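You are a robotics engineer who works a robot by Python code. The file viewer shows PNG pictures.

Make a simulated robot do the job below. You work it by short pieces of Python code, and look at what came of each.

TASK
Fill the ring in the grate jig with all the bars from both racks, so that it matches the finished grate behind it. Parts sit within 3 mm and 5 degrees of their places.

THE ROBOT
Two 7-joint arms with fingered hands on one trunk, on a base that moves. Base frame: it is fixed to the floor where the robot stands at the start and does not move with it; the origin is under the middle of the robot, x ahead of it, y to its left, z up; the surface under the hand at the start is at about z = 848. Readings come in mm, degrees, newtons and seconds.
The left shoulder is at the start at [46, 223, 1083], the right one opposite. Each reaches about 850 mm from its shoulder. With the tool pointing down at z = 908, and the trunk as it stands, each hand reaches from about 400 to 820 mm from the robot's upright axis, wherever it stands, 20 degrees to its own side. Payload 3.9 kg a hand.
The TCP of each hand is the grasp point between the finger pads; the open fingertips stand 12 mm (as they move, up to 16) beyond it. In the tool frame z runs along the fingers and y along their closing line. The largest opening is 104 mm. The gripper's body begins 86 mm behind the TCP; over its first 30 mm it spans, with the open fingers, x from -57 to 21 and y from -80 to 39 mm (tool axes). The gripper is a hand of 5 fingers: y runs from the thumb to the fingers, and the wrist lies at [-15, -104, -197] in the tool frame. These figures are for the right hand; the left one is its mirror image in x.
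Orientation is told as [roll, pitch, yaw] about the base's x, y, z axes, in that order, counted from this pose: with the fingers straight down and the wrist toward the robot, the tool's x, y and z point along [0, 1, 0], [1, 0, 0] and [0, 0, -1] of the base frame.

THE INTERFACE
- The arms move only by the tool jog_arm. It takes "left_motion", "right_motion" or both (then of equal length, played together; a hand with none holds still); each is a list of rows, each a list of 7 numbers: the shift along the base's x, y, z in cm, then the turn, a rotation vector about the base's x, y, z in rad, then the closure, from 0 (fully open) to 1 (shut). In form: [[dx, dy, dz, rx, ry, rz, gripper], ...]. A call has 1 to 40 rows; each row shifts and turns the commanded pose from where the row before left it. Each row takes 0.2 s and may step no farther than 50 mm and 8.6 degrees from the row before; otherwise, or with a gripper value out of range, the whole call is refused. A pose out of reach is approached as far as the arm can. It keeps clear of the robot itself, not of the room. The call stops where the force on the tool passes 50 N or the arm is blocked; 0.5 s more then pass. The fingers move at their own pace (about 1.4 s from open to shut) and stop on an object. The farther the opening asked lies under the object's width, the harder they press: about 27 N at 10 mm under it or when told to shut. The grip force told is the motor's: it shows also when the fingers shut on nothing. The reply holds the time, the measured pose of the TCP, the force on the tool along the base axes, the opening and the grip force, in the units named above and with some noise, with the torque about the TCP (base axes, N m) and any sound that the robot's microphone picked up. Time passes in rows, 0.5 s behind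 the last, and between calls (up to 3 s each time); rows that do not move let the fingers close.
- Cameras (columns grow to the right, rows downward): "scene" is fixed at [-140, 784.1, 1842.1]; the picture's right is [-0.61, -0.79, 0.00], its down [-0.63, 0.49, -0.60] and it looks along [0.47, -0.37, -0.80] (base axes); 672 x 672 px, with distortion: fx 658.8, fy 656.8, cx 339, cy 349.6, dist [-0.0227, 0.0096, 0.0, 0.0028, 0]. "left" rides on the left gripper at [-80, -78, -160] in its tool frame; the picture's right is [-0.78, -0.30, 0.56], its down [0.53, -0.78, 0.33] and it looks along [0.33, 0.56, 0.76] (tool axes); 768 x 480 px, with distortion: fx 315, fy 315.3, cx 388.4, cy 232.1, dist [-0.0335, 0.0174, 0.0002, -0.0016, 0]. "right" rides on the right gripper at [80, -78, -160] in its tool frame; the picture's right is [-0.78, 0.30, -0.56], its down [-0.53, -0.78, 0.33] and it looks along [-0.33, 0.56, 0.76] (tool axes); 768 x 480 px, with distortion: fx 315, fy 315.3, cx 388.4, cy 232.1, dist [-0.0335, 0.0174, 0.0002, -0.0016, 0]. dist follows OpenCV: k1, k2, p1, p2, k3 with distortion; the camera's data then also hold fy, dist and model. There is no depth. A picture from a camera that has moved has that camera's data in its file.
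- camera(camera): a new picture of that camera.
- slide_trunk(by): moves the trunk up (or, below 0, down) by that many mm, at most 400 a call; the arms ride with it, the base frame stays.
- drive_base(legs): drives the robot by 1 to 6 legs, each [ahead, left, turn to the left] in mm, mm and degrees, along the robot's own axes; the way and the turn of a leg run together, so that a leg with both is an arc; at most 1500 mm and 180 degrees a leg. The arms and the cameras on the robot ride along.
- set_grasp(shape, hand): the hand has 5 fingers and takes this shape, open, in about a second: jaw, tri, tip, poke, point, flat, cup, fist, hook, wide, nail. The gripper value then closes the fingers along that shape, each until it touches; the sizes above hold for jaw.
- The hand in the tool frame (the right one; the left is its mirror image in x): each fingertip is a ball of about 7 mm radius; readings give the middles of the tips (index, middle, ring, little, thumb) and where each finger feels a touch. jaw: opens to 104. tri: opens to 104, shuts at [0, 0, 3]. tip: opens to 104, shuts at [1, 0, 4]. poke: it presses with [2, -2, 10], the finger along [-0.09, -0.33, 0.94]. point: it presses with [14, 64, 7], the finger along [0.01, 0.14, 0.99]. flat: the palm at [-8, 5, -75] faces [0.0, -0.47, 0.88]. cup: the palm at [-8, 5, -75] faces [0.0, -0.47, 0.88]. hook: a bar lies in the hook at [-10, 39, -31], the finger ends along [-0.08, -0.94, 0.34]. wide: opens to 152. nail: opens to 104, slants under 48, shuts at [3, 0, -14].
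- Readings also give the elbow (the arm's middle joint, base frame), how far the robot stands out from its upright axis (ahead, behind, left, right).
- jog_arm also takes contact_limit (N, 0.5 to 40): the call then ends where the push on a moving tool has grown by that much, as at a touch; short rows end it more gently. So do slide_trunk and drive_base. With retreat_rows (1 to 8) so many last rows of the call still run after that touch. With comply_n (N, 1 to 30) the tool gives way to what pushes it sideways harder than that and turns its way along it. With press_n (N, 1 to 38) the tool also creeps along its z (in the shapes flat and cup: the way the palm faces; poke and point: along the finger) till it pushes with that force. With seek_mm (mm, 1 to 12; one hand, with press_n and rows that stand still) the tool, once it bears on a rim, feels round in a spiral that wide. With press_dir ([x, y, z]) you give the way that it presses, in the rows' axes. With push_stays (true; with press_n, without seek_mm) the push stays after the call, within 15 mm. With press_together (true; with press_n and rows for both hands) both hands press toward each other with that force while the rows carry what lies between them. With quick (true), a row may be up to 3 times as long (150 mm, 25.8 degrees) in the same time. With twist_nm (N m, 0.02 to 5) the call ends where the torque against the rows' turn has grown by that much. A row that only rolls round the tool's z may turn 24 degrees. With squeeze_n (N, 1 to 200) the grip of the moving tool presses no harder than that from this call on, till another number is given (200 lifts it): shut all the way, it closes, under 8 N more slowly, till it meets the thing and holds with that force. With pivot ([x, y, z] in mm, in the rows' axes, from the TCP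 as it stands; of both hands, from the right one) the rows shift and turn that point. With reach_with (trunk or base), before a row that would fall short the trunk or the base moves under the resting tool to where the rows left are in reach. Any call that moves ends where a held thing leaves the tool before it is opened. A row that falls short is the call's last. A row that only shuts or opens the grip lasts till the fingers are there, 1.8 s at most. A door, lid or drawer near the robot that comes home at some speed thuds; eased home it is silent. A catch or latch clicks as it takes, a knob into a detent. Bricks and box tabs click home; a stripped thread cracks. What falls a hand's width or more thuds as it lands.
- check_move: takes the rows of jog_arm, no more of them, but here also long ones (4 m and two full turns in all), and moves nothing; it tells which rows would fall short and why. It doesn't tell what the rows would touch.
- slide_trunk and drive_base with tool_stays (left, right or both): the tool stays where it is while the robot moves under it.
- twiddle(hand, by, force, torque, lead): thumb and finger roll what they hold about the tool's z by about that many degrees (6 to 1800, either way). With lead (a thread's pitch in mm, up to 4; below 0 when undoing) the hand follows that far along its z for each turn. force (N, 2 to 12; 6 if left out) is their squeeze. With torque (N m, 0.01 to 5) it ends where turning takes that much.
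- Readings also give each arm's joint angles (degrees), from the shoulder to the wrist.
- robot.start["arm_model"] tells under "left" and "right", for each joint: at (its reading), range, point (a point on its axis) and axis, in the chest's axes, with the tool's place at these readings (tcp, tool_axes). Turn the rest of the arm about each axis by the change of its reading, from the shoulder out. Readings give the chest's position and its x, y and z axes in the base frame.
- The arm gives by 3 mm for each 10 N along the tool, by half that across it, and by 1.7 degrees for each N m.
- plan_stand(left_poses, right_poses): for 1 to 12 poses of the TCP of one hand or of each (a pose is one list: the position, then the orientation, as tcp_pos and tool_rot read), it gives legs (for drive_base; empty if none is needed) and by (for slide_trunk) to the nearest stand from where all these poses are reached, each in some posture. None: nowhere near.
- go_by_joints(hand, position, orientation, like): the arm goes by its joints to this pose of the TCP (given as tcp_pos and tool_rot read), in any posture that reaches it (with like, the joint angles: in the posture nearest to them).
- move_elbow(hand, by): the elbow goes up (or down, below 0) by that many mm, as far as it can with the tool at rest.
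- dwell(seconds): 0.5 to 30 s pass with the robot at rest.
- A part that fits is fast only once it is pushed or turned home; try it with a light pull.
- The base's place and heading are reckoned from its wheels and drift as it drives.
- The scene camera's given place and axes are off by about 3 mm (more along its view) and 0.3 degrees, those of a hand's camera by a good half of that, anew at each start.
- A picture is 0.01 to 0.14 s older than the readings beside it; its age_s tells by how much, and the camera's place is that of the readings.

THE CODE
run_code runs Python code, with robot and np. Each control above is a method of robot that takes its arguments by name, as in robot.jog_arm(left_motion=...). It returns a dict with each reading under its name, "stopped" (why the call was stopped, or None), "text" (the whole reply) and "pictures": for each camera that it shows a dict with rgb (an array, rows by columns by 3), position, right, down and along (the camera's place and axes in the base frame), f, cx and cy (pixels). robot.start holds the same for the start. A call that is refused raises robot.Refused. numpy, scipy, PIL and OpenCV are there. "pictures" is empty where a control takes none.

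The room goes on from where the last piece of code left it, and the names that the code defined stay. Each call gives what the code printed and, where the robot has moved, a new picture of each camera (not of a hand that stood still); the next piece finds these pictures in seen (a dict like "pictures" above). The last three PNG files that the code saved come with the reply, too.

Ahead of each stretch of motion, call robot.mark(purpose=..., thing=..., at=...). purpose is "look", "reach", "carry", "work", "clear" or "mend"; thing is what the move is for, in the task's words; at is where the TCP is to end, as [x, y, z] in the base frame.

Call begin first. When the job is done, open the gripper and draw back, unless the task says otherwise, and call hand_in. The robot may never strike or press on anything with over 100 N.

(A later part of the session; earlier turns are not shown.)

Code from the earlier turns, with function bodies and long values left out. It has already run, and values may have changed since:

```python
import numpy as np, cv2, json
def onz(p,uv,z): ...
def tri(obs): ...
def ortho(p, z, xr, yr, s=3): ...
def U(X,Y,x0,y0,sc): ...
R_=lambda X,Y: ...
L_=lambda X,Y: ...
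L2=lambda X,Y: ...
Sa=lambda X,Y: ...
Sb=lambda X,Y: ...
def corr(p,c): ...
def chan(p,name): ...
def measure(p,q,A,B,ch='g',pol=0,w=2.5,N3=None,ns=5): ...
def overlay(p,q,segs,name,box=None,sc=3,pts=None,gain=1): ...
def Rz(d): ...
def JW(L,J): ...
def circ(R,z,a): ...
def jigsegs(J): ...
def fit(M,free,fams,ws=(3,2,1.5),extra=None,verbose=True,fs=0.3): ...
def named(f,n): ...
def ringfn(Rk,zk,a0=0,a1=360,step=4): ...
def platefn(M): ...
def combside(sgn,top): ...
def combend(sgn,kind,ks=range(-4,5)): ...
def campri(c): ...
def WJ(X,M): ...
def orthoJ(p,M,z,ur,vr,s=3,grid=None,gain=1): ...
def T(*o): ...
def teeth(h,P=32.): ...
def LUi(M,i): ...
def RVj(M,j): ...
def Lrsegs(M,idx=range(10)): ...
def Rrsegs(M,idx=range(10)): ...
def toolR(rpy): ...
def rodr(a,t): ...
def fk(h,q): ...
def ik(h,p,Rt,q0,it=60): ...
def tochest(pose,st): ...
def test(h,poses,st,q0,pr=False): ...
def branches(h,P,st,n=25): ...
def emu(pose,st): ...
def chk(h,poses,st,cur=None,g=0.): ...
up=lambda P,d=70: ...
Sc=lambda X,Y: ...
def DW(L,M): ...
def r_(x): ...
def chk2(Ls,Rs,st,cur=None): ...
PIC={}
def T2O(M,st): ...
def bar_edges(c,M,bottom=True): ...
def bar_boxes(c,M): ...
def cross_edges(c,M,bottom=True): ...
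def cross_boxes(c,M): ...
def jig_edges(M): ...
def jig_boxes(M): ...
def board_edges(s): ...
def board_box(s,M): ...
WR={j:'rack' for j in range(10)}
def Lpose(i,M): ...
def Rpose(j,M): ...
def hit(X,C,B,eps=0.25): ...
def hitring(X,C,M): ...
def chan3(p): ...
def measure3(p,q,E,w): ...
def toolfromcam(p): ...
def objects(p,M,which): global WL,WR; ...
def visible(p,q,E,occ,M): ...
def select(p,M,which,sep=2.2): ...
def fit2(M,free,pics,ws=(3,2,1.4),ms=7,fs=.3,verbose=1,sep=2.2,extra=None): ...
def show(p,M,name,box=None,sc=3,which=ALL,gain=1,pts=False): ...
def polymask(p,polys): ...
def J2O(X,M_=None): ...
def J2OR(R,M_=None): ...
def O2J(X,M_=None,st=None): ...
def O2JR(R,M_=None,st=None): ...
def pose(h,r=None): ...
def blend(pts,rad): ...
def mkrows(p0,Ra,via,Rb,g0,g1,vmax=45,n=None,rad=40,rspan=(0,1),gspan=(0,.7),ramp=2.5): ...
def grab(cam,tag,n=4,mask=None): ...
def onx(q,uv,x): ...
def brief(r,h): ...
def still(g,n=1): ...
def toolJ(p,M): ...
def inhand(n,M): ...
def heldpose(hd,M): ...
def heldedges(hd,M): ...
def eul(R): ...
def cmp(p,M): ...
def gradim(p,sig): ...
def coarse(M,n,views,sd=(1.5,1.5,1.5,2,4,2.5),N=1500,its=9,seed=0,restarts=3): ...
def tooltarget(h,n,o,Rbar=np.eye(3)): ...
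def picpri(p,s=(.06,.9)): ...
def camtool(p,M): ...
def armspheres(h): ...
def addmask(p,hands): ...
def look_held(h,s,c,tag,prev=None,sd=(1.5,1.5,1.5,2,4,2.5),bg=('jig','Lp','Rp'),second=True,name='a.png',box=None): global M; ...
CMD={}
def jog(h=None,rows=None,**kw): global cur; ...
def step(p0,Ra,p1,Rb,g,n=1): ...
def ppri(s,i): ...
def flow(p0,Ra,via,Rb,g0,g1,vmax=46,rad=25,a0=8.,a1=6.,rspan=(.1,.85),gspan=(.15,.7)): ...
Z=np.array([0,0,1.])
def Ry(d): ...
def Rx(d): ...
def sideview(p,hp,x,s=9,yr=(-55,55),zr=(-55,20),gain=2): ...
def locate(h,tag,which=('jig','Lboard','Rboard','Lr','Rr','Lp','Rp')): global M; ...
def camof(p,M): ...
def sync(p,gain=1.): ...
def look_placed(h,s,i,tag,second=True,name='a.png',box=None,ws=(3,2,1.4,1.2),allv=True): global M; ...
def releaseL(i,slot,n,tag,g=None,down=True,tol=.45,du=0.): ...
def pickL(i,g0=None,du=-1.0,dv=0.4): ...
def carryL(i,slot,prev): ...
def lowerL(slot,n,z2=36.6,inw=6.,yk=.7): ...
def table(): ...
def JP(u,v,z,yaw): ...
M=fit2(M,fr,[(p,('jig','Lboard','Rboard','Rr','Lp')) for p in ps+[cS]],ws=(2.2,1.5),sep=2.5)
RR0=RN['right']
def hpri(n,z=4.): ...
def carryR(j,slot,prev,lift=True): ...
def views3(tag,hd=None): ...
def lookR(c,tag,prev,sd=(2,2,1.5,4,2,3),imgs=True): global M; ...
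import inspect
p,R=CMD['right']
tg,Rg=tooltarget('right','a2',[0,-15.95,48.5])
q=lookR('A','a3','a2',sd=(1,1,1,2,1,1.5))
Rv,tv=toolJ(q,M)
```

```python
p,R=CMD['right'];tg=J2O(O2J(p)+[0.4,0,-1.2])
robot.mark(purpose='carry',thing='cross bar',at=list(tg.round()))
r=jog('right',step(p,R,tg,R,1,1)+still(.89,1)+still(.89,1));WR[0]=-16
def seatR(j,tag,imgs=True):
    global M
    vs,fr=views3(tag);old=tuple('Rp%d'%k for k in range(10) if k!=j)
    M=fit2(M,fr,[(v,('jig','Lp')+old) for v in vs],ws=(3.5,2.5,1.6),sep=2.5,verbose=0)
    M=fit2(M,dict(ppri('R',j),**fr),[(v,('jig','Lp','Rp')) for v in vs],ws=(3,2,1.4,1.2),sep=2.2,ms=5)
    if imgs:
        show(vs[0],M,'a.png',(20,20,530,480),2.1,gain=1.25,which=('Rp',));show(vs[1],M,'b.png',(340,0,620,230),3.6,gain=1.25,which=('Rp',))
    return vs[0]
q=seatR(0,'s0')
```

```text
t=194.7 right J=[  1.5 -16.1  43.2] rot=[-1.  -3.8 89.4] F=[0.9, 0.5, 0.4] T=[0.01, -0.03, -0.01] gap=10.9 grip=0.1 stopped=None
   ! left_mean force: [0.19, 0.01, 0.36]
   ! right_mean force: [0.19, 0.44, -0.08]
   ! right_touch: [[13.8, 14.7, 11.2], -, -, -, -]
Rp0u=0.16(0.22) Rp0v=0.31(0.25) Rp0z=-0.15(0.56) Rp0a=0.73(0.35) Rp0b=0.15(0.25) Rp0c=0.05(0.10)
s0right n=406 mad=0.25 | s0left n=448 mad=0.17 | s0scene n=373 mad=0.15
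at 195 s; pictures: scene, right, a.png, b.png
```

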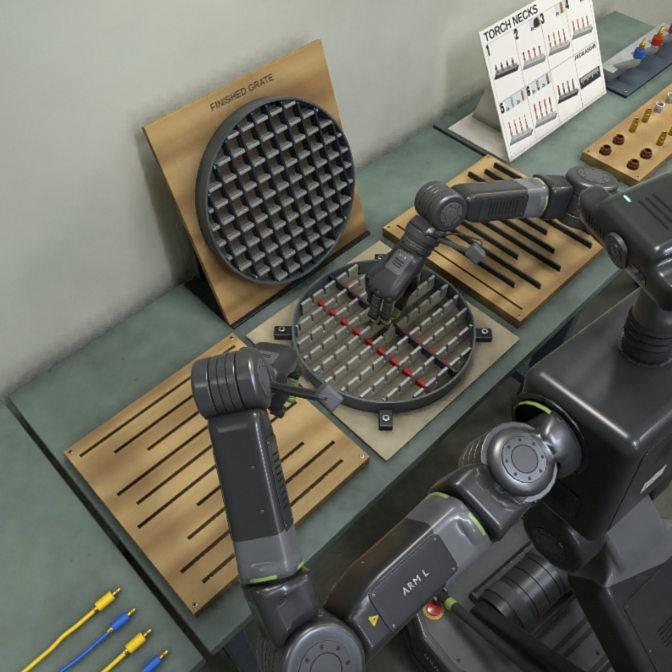

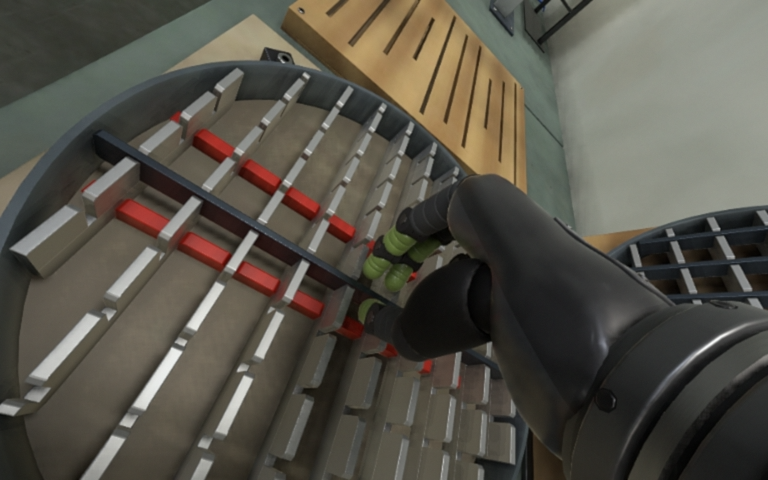

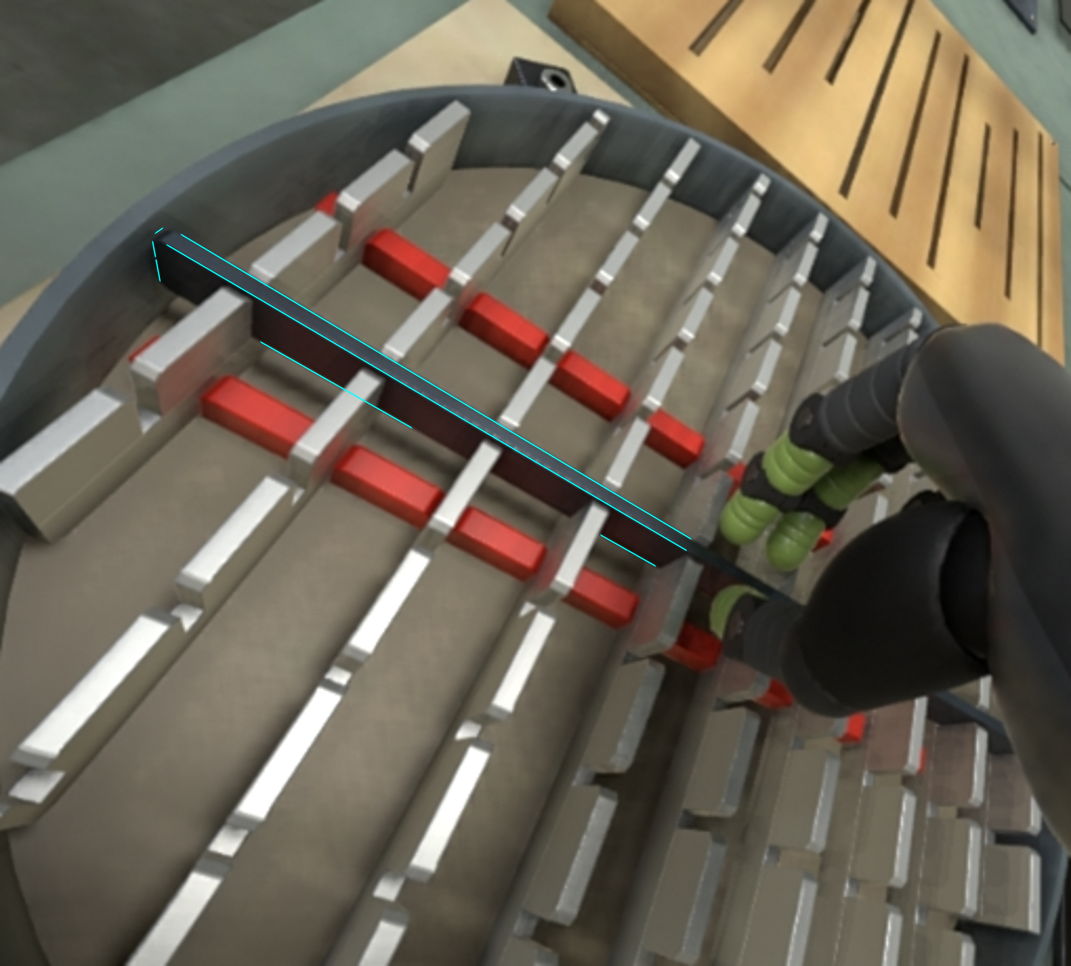

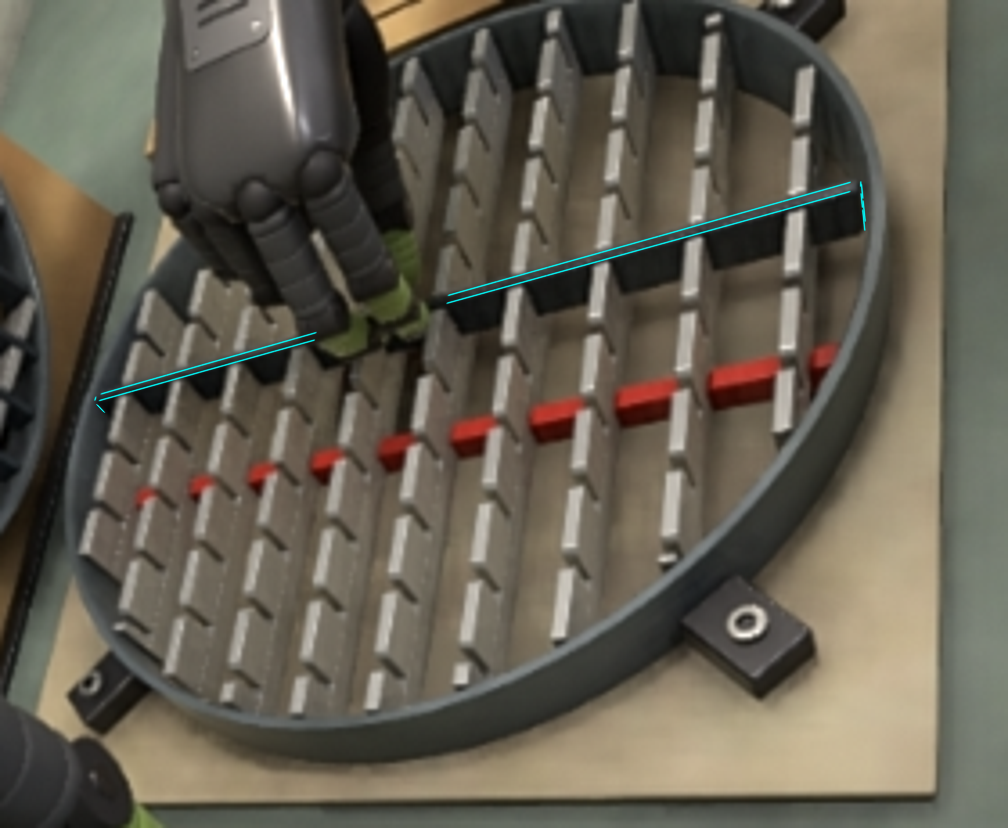

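```python
sync(q,.6)
GRR=.87
def reachR(j,du=0.4,dv=-.6,z=29.0):
    p,R=CMD['right'];tj=np.array([M['Ru']+du,RVj(M,j)+dv,z]);tg=J2O(tj);Rg=J2OR(RR0)
    zt=J2O(np.array([0,0,72.]))[2]
    rows=flow(p,R,[np.r_[p[:2],zt],np.r_[tg[:2],zt],tg],Rg,.89,GRR,rad=22,a1=5.)
    c=robot.check_move(right_motion=rows)['text'].split('\n')[0];assert c.startswith('every'),c
    robot.mark(purpose='reach',thing='cross bar in the right rack',at=list(tg.round()))
    r=jog('right',rows);assert not r['stopped']
    e=np.array(r['right_tcp_pos'])-tg;assert np.abs(e).max()<5 and np.abs(r['right_contact_force']).max()<7,e
    q=locate('right',f'KR{j}');sync(q,.8);e=tj-O2J(CMD['right'][0]);print('err',e.round(2));return q,e
def gripR(j,e):
    rows=[]
    if abs(e[1])>1. or abs(e[2])>1.3:
        p,R=CMD['right'];rows=step(p,R,J2O(O2J(p)+[0,e[1],e[2]]),R,GRR,1);print('trim',e.round(1))
    r=jog('right',rows+still(.968,1)+still(1,1),squeeze_n=14);assert not r['stopped'] and r['right_grip_force']>10
    ft=np.array(r['right_fingertips']);print(ft[[0,1,4]].tolist())
    q=locate('right',f'GR{j}');sync(q,.5);return q
q,e=reachR(1)
show(q,M,'a.png',(20,20,530,480),2.1,gain=1.25,which=('Rr','Rboard'))
```

```text
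vision - cmd [-0.96  0.35  0.35] [-0.   -0.04 -0.16]
t=198.0 right J=[  14.8 -266.3   29. ] rot=[ 0.  -0.1 89.9] F=[0.0, -0.2, 1.0] T=[0.01, 0.01, -0.03] gap=12.5 grip=0.1 stopped=None
KR1right vision tool [  14.67 -267.44   29.04] [-0.04  0.01 -0.11] minus reading [-0.08 -1.18  0.06] [-0.14  0.01 -0.05]
vision - cmd [-0.57 -0.8   0.04] [-0.04  0.01 -0.11]
err [ 0.45  0.64 -0.03]
at 198 s; pictures: scene, right, a.png
```

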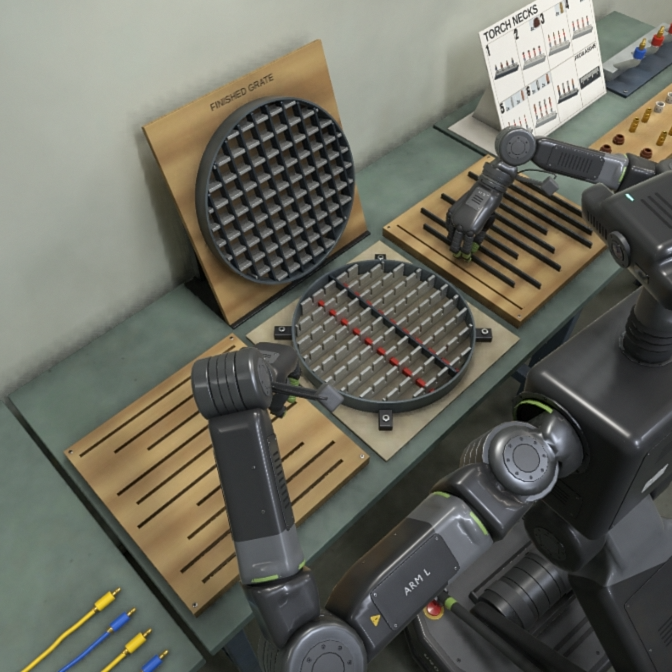

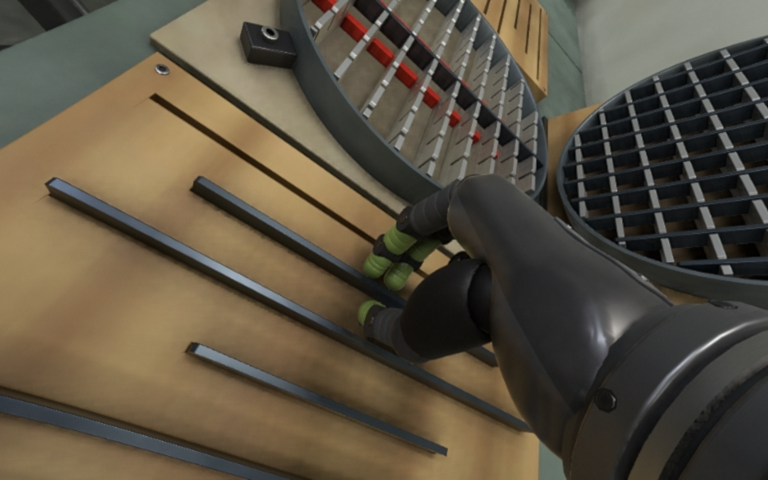

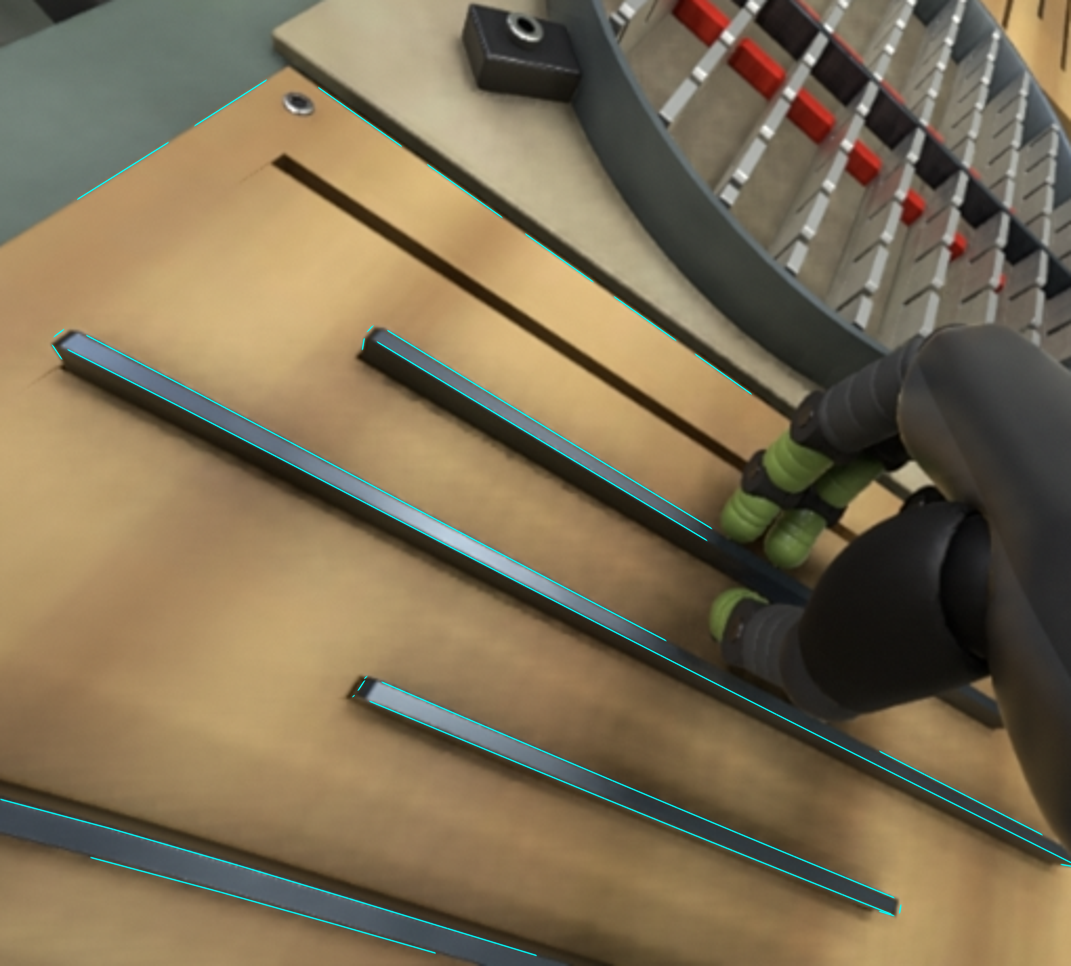

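```python
for k,v in zip('uvzabc',(-.5,.8,2.6,-3.7,.8,.4)):M['Hrn'+k]=v
q=gripR(1,e)
carryR(1,-112,'rn')
q=lookR('D','d0','rn')
Rv,tv=toolJ(q,M);print('vision - cmd',(tv-O2J(CMD['right'][0])).round(2),eul(Rv@O2JR(CMD['right'][1]).T).round(2))
```

```text
t=199.4 right J=[  14.8 -266.    28.8] rot=[ 0.  -0.1 89.9] F=[-0.6, 0.8, 0.2] T=[0.04, 0.0, 0.01] gap=5.7 grip=14.0 stopped=None
   ! left_mean force: [-0.04, 0.02, -0.15]
   ! right_mean force: [-0.19, 0.57, -0.15]
   ! right_touch: [[7.6, 2.6, 2.7], [-9.5, 3.1, 3.2], -, -, [0.5, -1.0, 1.0]]
[[8.1, 8.0, 3.3], [-9.2, 7.1, 2.9], [-0.7, -7.6, 1.3]]
GR1right vision tool [  14.62 -266.97   28.98] [-0.04 -0.01 -0.1 ] minus reading [-0.16 -1.01  0.2 ] [-0.14 -0.01 -0.03]
vision - cmd [-0.16  0.31 -0.06] [-0.   -0.02 -0.01]
t=202.6 right J=[   2.3 -111.4   60.5] rot=[-0.8 -3.6 89.6] F=[0.5, -0.3, -1.8] T=[-0.02, 0.03, 0.0] gap=5.0 grip=13.9 stopped=None
   ! left_mean force: [0.03, 0.05, 0.07]
   ! right_mean force: [0.4, -0.38, -1.13]
   ! right_touch: [[8.5, 1.5, 2.8], [-8.0, 2.0, 1.5], -, -, [-0.1, -2.7, 1.5]]
[84.9, 35.4, -70.9, 101.5, 103.6, -68.5, -34.2]
coarse [(68.3, [0.4, 0.2, 1.0, -2.9, -1.6, 0.0]), (68.3, [0.4, 0.2, 0.9, -3.0, -1.6, -0.0])] of 133
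Hd0u=0.66(0.14) Hd0v=-0.09(0.16) Hd0z=1.26(0.21) Hd0a=-1.96(0.34) Hd0b=-1.33(0.16) Hd0c=0.16(0.09)
d0right n=424 mad=0.18 | d0left n=489 mad=0.16 | d0scene n=425 mad=0.14
BAR in jig: o [   1.97 -112.52   61.77] rot [ 1.57 -2.25 -0.3 ]
vision - cmd [ 0.8   0.29 -0.85] [-0.16 -0.13 -0.  ]
at 203 s; pictures: scene, right, a.png, b.png
```

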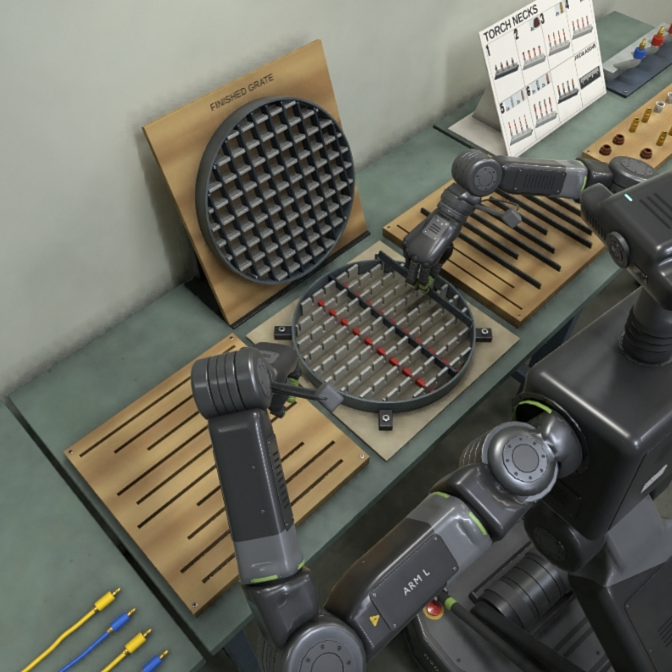

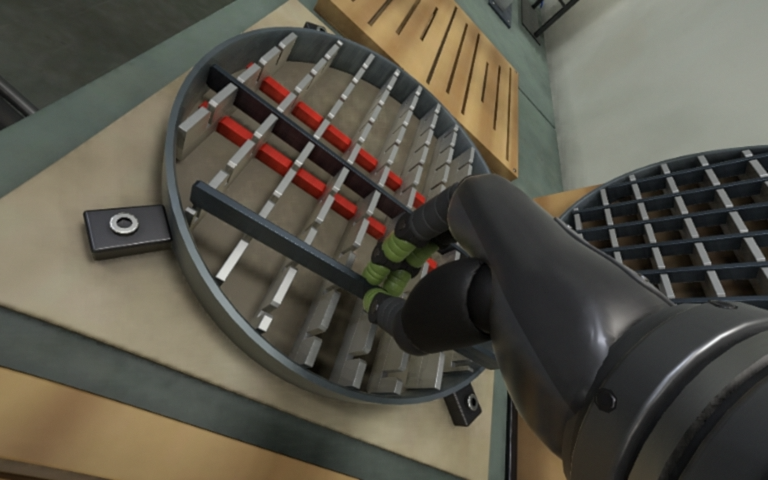

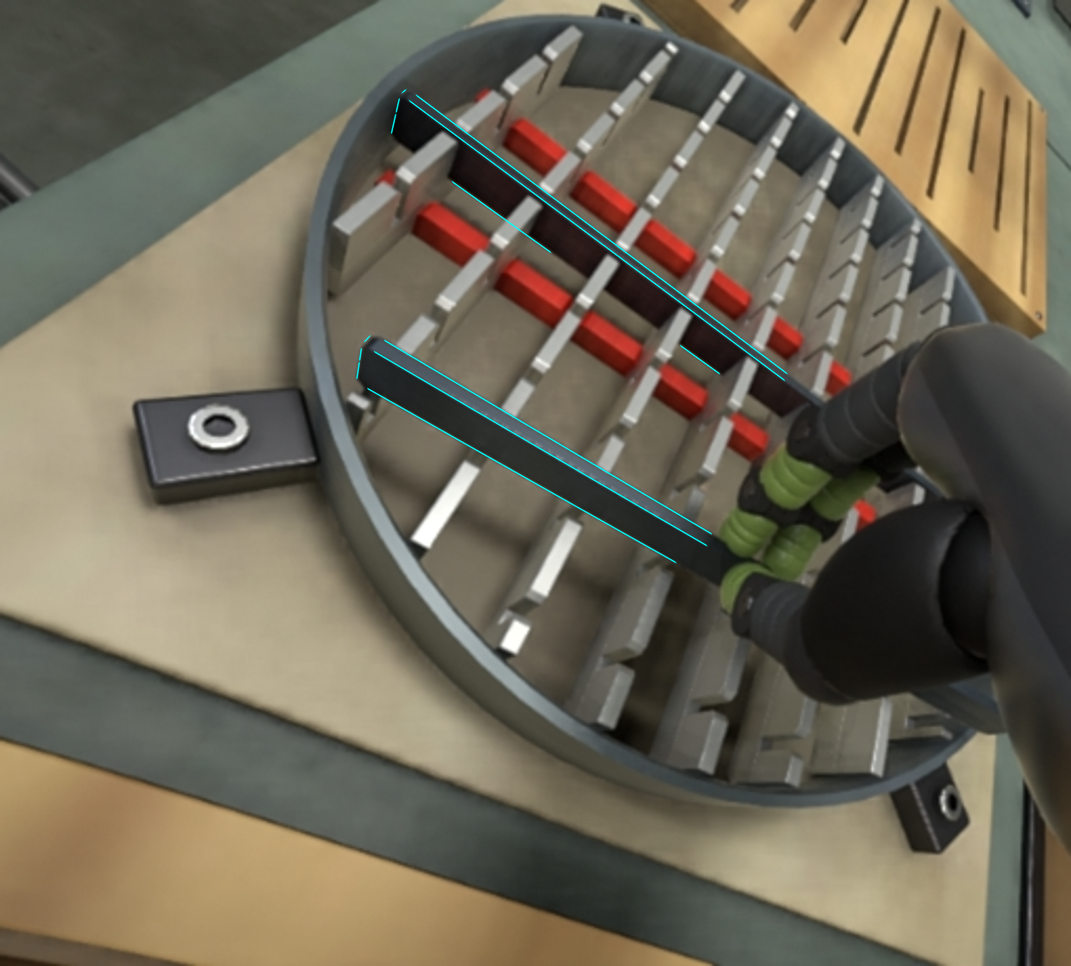

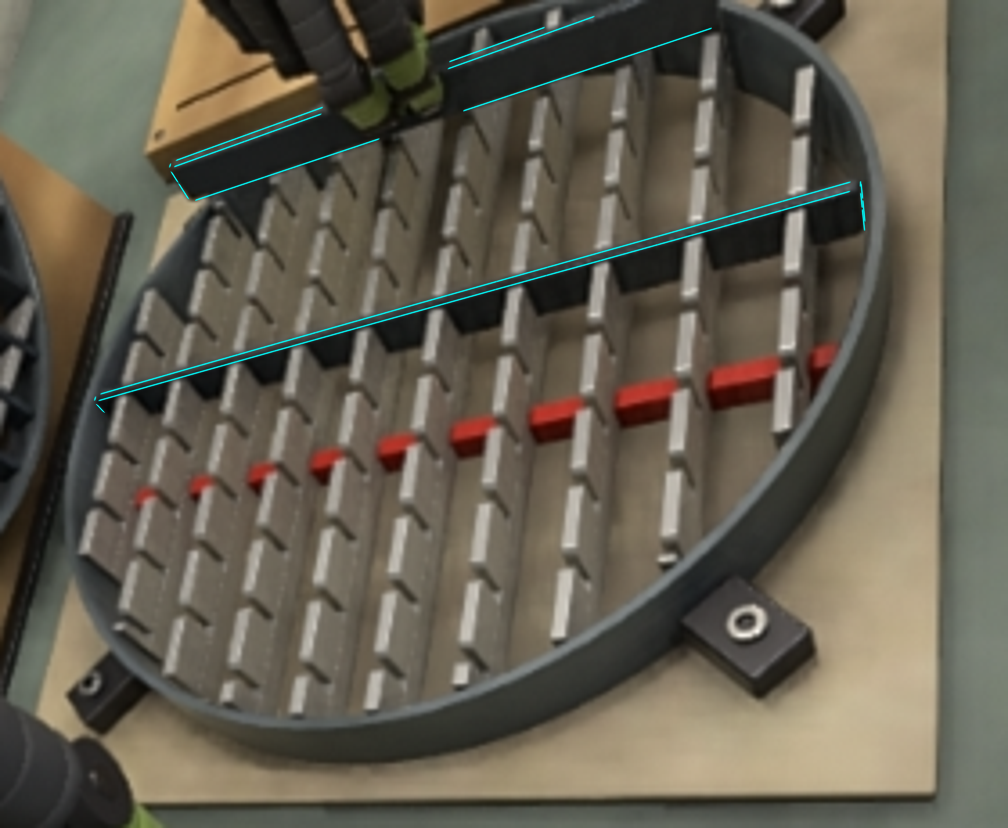

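```python
def lowerR(slot,n,dv=0.05,du=0.,ztcp=44.9,n1=3,z1=58.):
    p,R=CMD['right'];T_=lambda z:tooltarget('right',n,[du,slot+dv,z])
    t1,Rg=T_(z1);rows=step(p,R,t1,Rg,1,n1);last=t1;ze=z1-(O2J(t1)[2]-ztcp)
    for z in np.linspace(z1,ze,5)[1:]:
        t,_=T_(z);rows+=step(last,Rg,t,Rg,1);last=t
    robot.mark(purpose='carry',thing='cross bar',at=list(last.round()))
    return jog('right',rows+still(1,2),contact_limit=6)
def vc(q):
    Rv,tv=toolJ(q,M);print('vision - cmd',(tv-O2J(CMD['right'][0])).round(2),eul(Rv@O2JR(CMD['right'][1]).T).round(2))
sync(q,.65)
r=lowerR(-112,'d0')
q=lookR('D','d1','d0',sd=(1,1,1,2,1.5,1.5));vc(q)
```

```text
vision - cmd [ 0.8   0.29 -0.85] [-0.16 -0.13 -0.  ]
t=204.6 right J=[   0.8 -111.9   45.4] rot=[ 1.1 -2.2 90. ] F=[-1.3, 0.2, -0.7] T=[0.03, 0.03, 0.0] gap=5.0 grip=13.5 stopped=None
   ! left_mean force: [0.31, -0.49, -0.33]
   ! right_mean force: [-0.52, 0.35, -1.33]
   ! right_touch: [[8.1, 1.5, 2.4], [-7.9, 2.0, 2.7], -, -, [0.7, -2.4, 2.4]]
coarse [(55.2, [0.4, 0.4, 0.3, -2.4, -1.4, -0.0]), (54.6, [0.5, 0.6, -0.3, -1.9, -1.5, -0.2])] of 109
Hd1u=0.65(0.20) Hd1v=-0.00(0.19) Hd1z=1.15(0.28) Hd1a=-1.41(0.40) Hd1b=-1.14(0.26) Hd1c=0.15(0.12)
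d1right n=414 mad=0.16 | d1left n=482 mad=0.15 | d1scene n=412 mad=0.14
BAR in jig: o [   1.23 -112.1    46.63] rot [ 0.73 -0.04  0.17]
vision - cmd [ 1.24 -0.24  0.59] [ 0.18 -0.23  0.18]
at 205 s; pictures: scene, right, a.png, b.png
```

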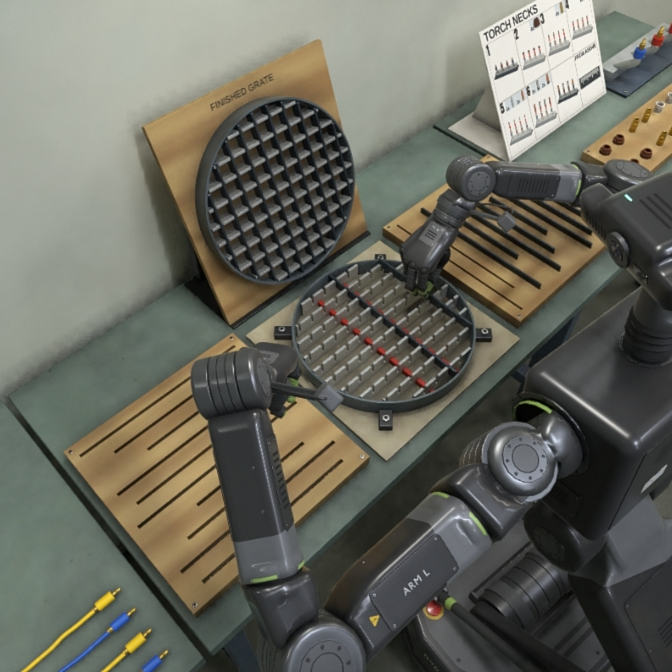

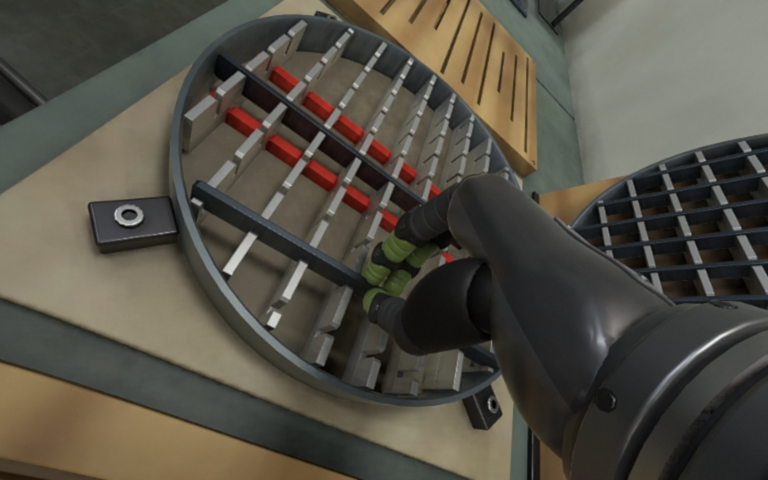

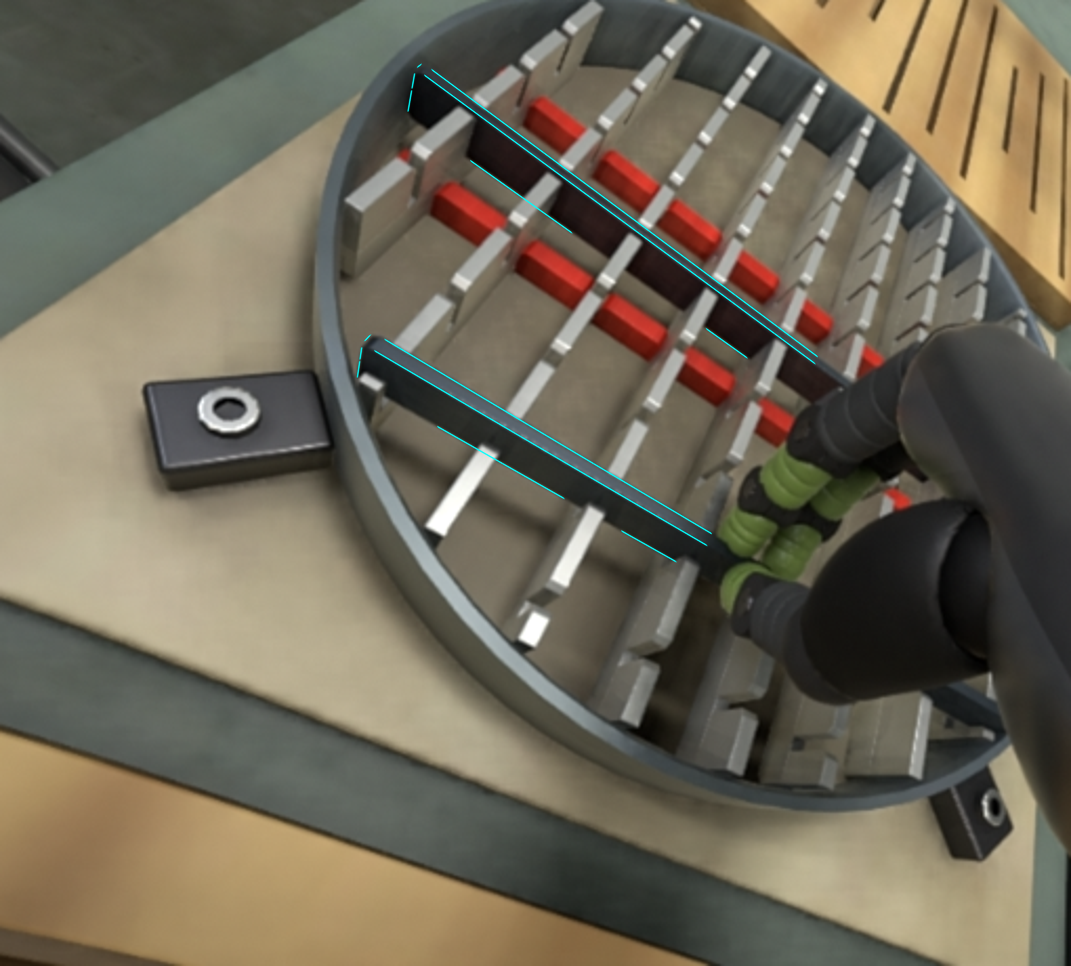

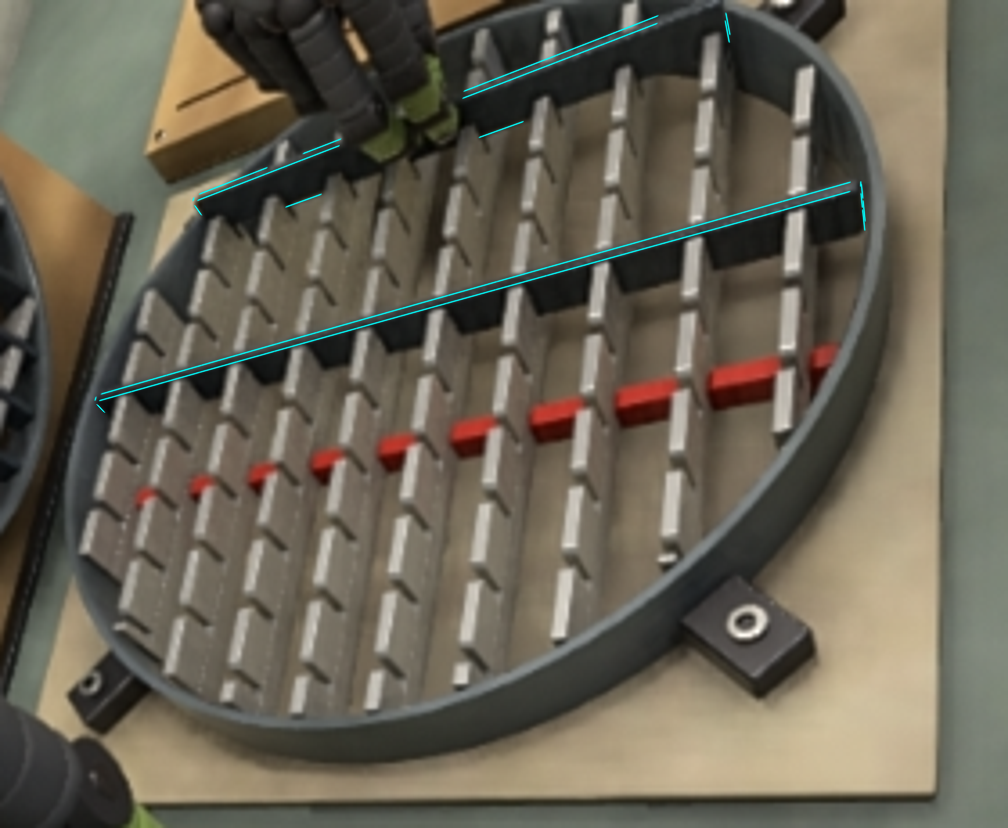

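```python
def releaseR(j,slot,n,tag,tol=.7):
    hp=PIC[n+'right'];R_,o=heldpose(hp['held'][0],M);p,R=CMD['right'];Rt,t=toolJ(hp,M)
    d=np.array([-o[0]*.9,0,min(0,44.7-t[2])]);rows=[];print('trim',d.round(2))
    if abs(o[0])>tol or d[2]<-1.5:rows=step(p,R,J2O(O2J(p)+d),R,1,1)+still(1,1)
    robot.mark(purpose='carry',thing='cross bar',at=list(J2O(O2J(p)+d).round()))
    r=jog('right',rows+still(.89,1));WR[j]=slot
    q=seatR(j,tag);sync(q,.6);return q
q=releaseR(1,-112,'d1','s1')
```

```text
trim [-1.1   0.   -0.79]
t=205.8 right J=[  -0.  -112.7   44. ] rot=[ 1.1 -2.2 90. ] F=[0.6, -0.3, 2.1] T=[0.01, 0.05, 0.06] gap=9.5 grip=0.1 stopped=None
   ! left_mean force: [-0.17, 0.22, 0.06]
   ! right_mean force: [0.06, -0.09, 0.3]
   ! right_touch: [[11.8, 8.9, 11.3], -, -, -, -]
Rp1u=-0.41(0.43) Rp1v=0.06(0.60) Rp1z=0.50(1.30) Rp1a=0.74(0.42) Rp1b=0.03(0.65) Rp1c=0.01(0.30)
s1right n=427 mad=0.18 | s1left n=464 mad=0.15 | s1scene n=412 mad=0.15
vision - cmd [ 1.08 -0.06  0.55] [ 0.18 -0.24  0.17]
at 206 s; pictures: scene, right, a.png, b.png
```

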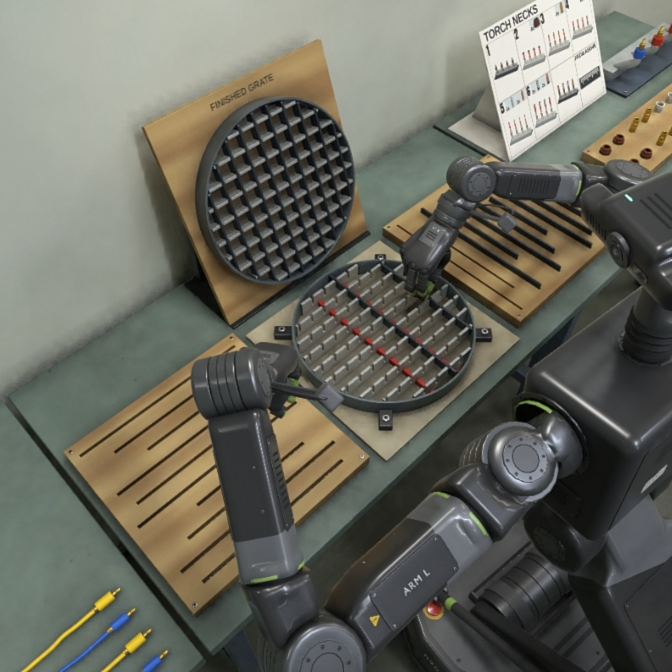

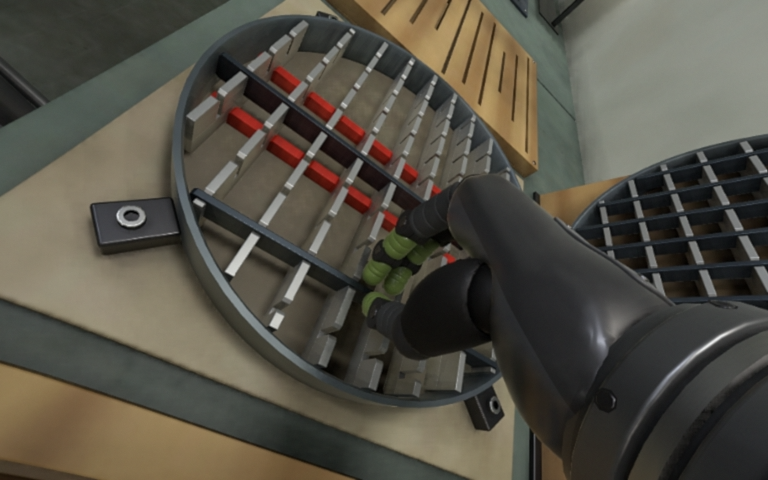

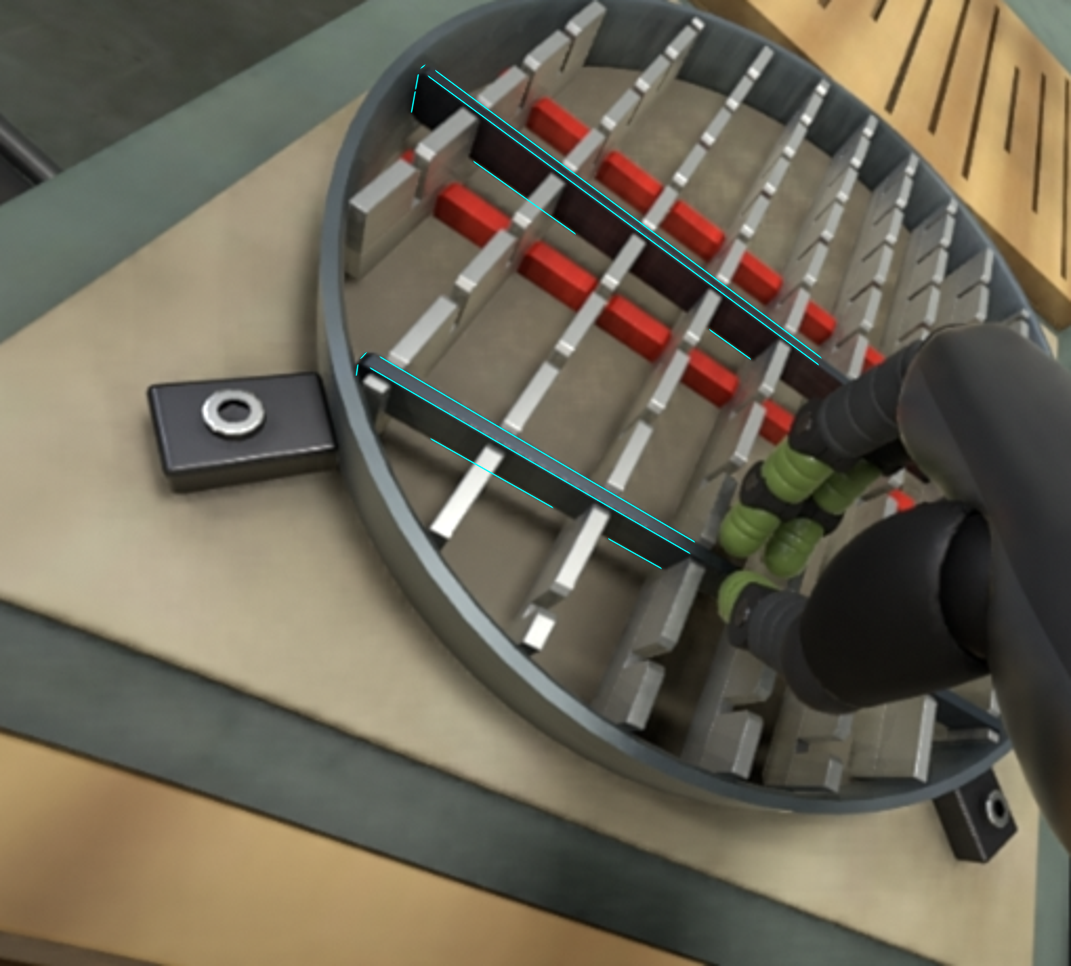

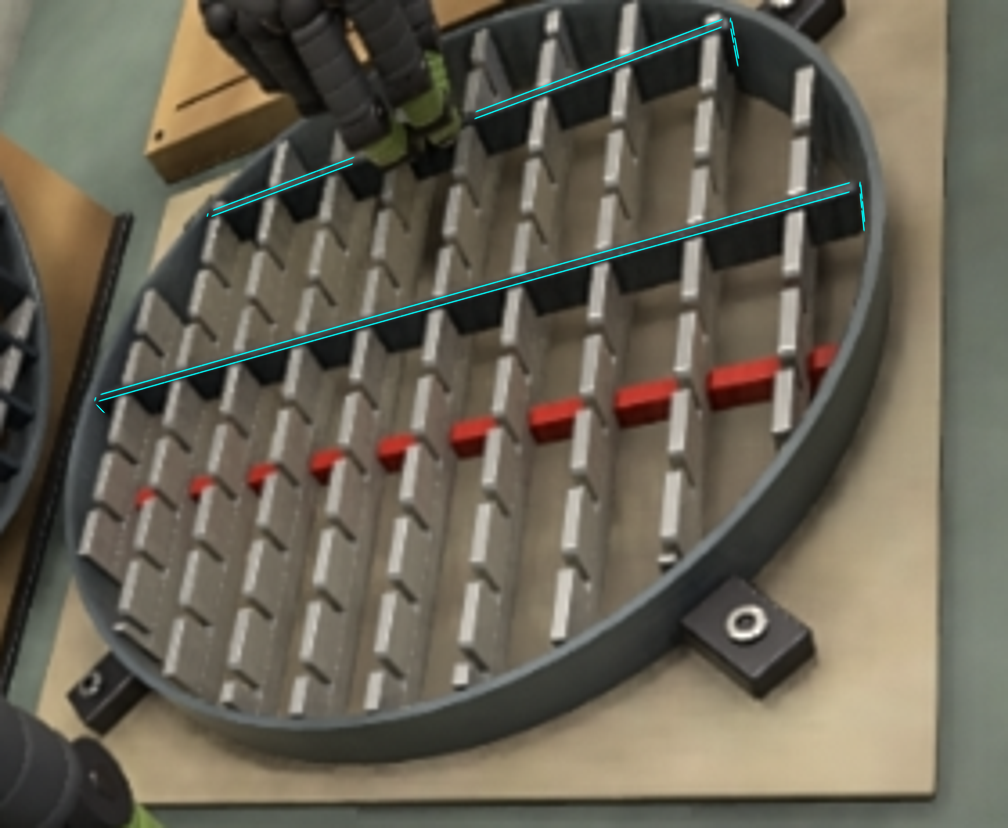

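```python
for k,v in zip('uvzabc',(0,.4,1.6,-2.7,0,.3)):M['Hrn'+k]=v
q,e=reachR(2,du=0.2,z=28.8)
q=gripR(2,e)
carryR(2,-48,'rn')
q=lookR('B','b0','rn');vc(q)
```

```text
t=208.9 right J=[  14.4 -300.4   29.8] rot=[-0.1 -0.2 89.9] F=[-0.3, 0.2, -0.9] T=[0.03, 0.0, -0.02] gap=13.6 grip=0.0 stopped=None
KR2right vision tool [  14.55 -300.35   29.71] [ 0.1   0.03 -0.12] minus reading [ 0.19  0.08 -0.07] [-0.1   0.13 -0.06]
vision - cmd [-0.49  0.34  0.91] [ 0.1   0.03 -0.12]
err [ 0.39 -0.27 -0.73]
t=210.4 right J=[  14.3 -300.2   29.8] rot=[-0.1 -0.2 89.9] F=[0.1, -0.3, -0.1] T=[-0.02, 0.02, 0.0] gap=3.5 grip=13.8 stopped=None
   ! left_mean force: [0.07, 0.01, -0.01]
   ! right_mean force: [-0.19, 0.05, -0.09]
   ! right_touch: [[9.5, 1.8, 2.8], [-8.2, 1.9, 2.9], -, -, [-0.9, -2.3, 1.8]]
[[9.4, 6.9, 3.9], [-8.1, 6.6, 2.9], [-0.3, -7.4, 2.0]]
GR2right vision tool [  14.47 -300.24   29.33] [ 0.14  0.03 -0.09] minus reading [ 0.18 -0.02 -0.45] [-0.06  0.13 -0.03]
vision - cmd [-0.18  0.18 -0.2 ] [0.06 0.01 0.01]
t=214.1 right J=[  0.9 -50.1  62.1] rot=[ 0.1 -2.8 89.5] F=[0.0, 0.6, -1.2] T=[0.0, 0.01, -0.01] gap=3.2 grip=14.0 stopped=None
   ! left_mean force: [-0.17, 0.06, -0.09]
   ! right_mean force: [-0.14, 0.07, -2.29]
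   ! right_touch: [[9.0, 1.5, 2.6], [-7.5, 2.0, 2.9], -, -, [0.1, -2.2, 2.1]]
[86.7, 25.8, -73.1, 98.5, 99.7, -67.3, -26.8]
coarse [(102.3, [0.6, 0.7, -1.2, -12.5, -0.5, 0.2]), (102.3, [0.5, 0.7, -1.3, -12.2, -0.5, 0.2])] of 207
Hb0u=0.38(0.14) Hb0v=0.20(0.14) Hb0z=-0.11(0.21) Hb0a=-6.03(0.75) Hb0b=-0.58(0.10) Hb0c=0.22(0.07)
b0right n=443 mad=0.24 | b0left n=443 mad=0.14 | b0scene n=372 mad=0.15
BAR in jig: o [  0.46 -49.16  62.21] rot [-3.34 -0.42 -0.29]
vision - cmd [ 0.08 -1.03 -0.07] [-0.    0.14 -0.19]
at 214 s; pictures: scene, right, a.png, b.png
```

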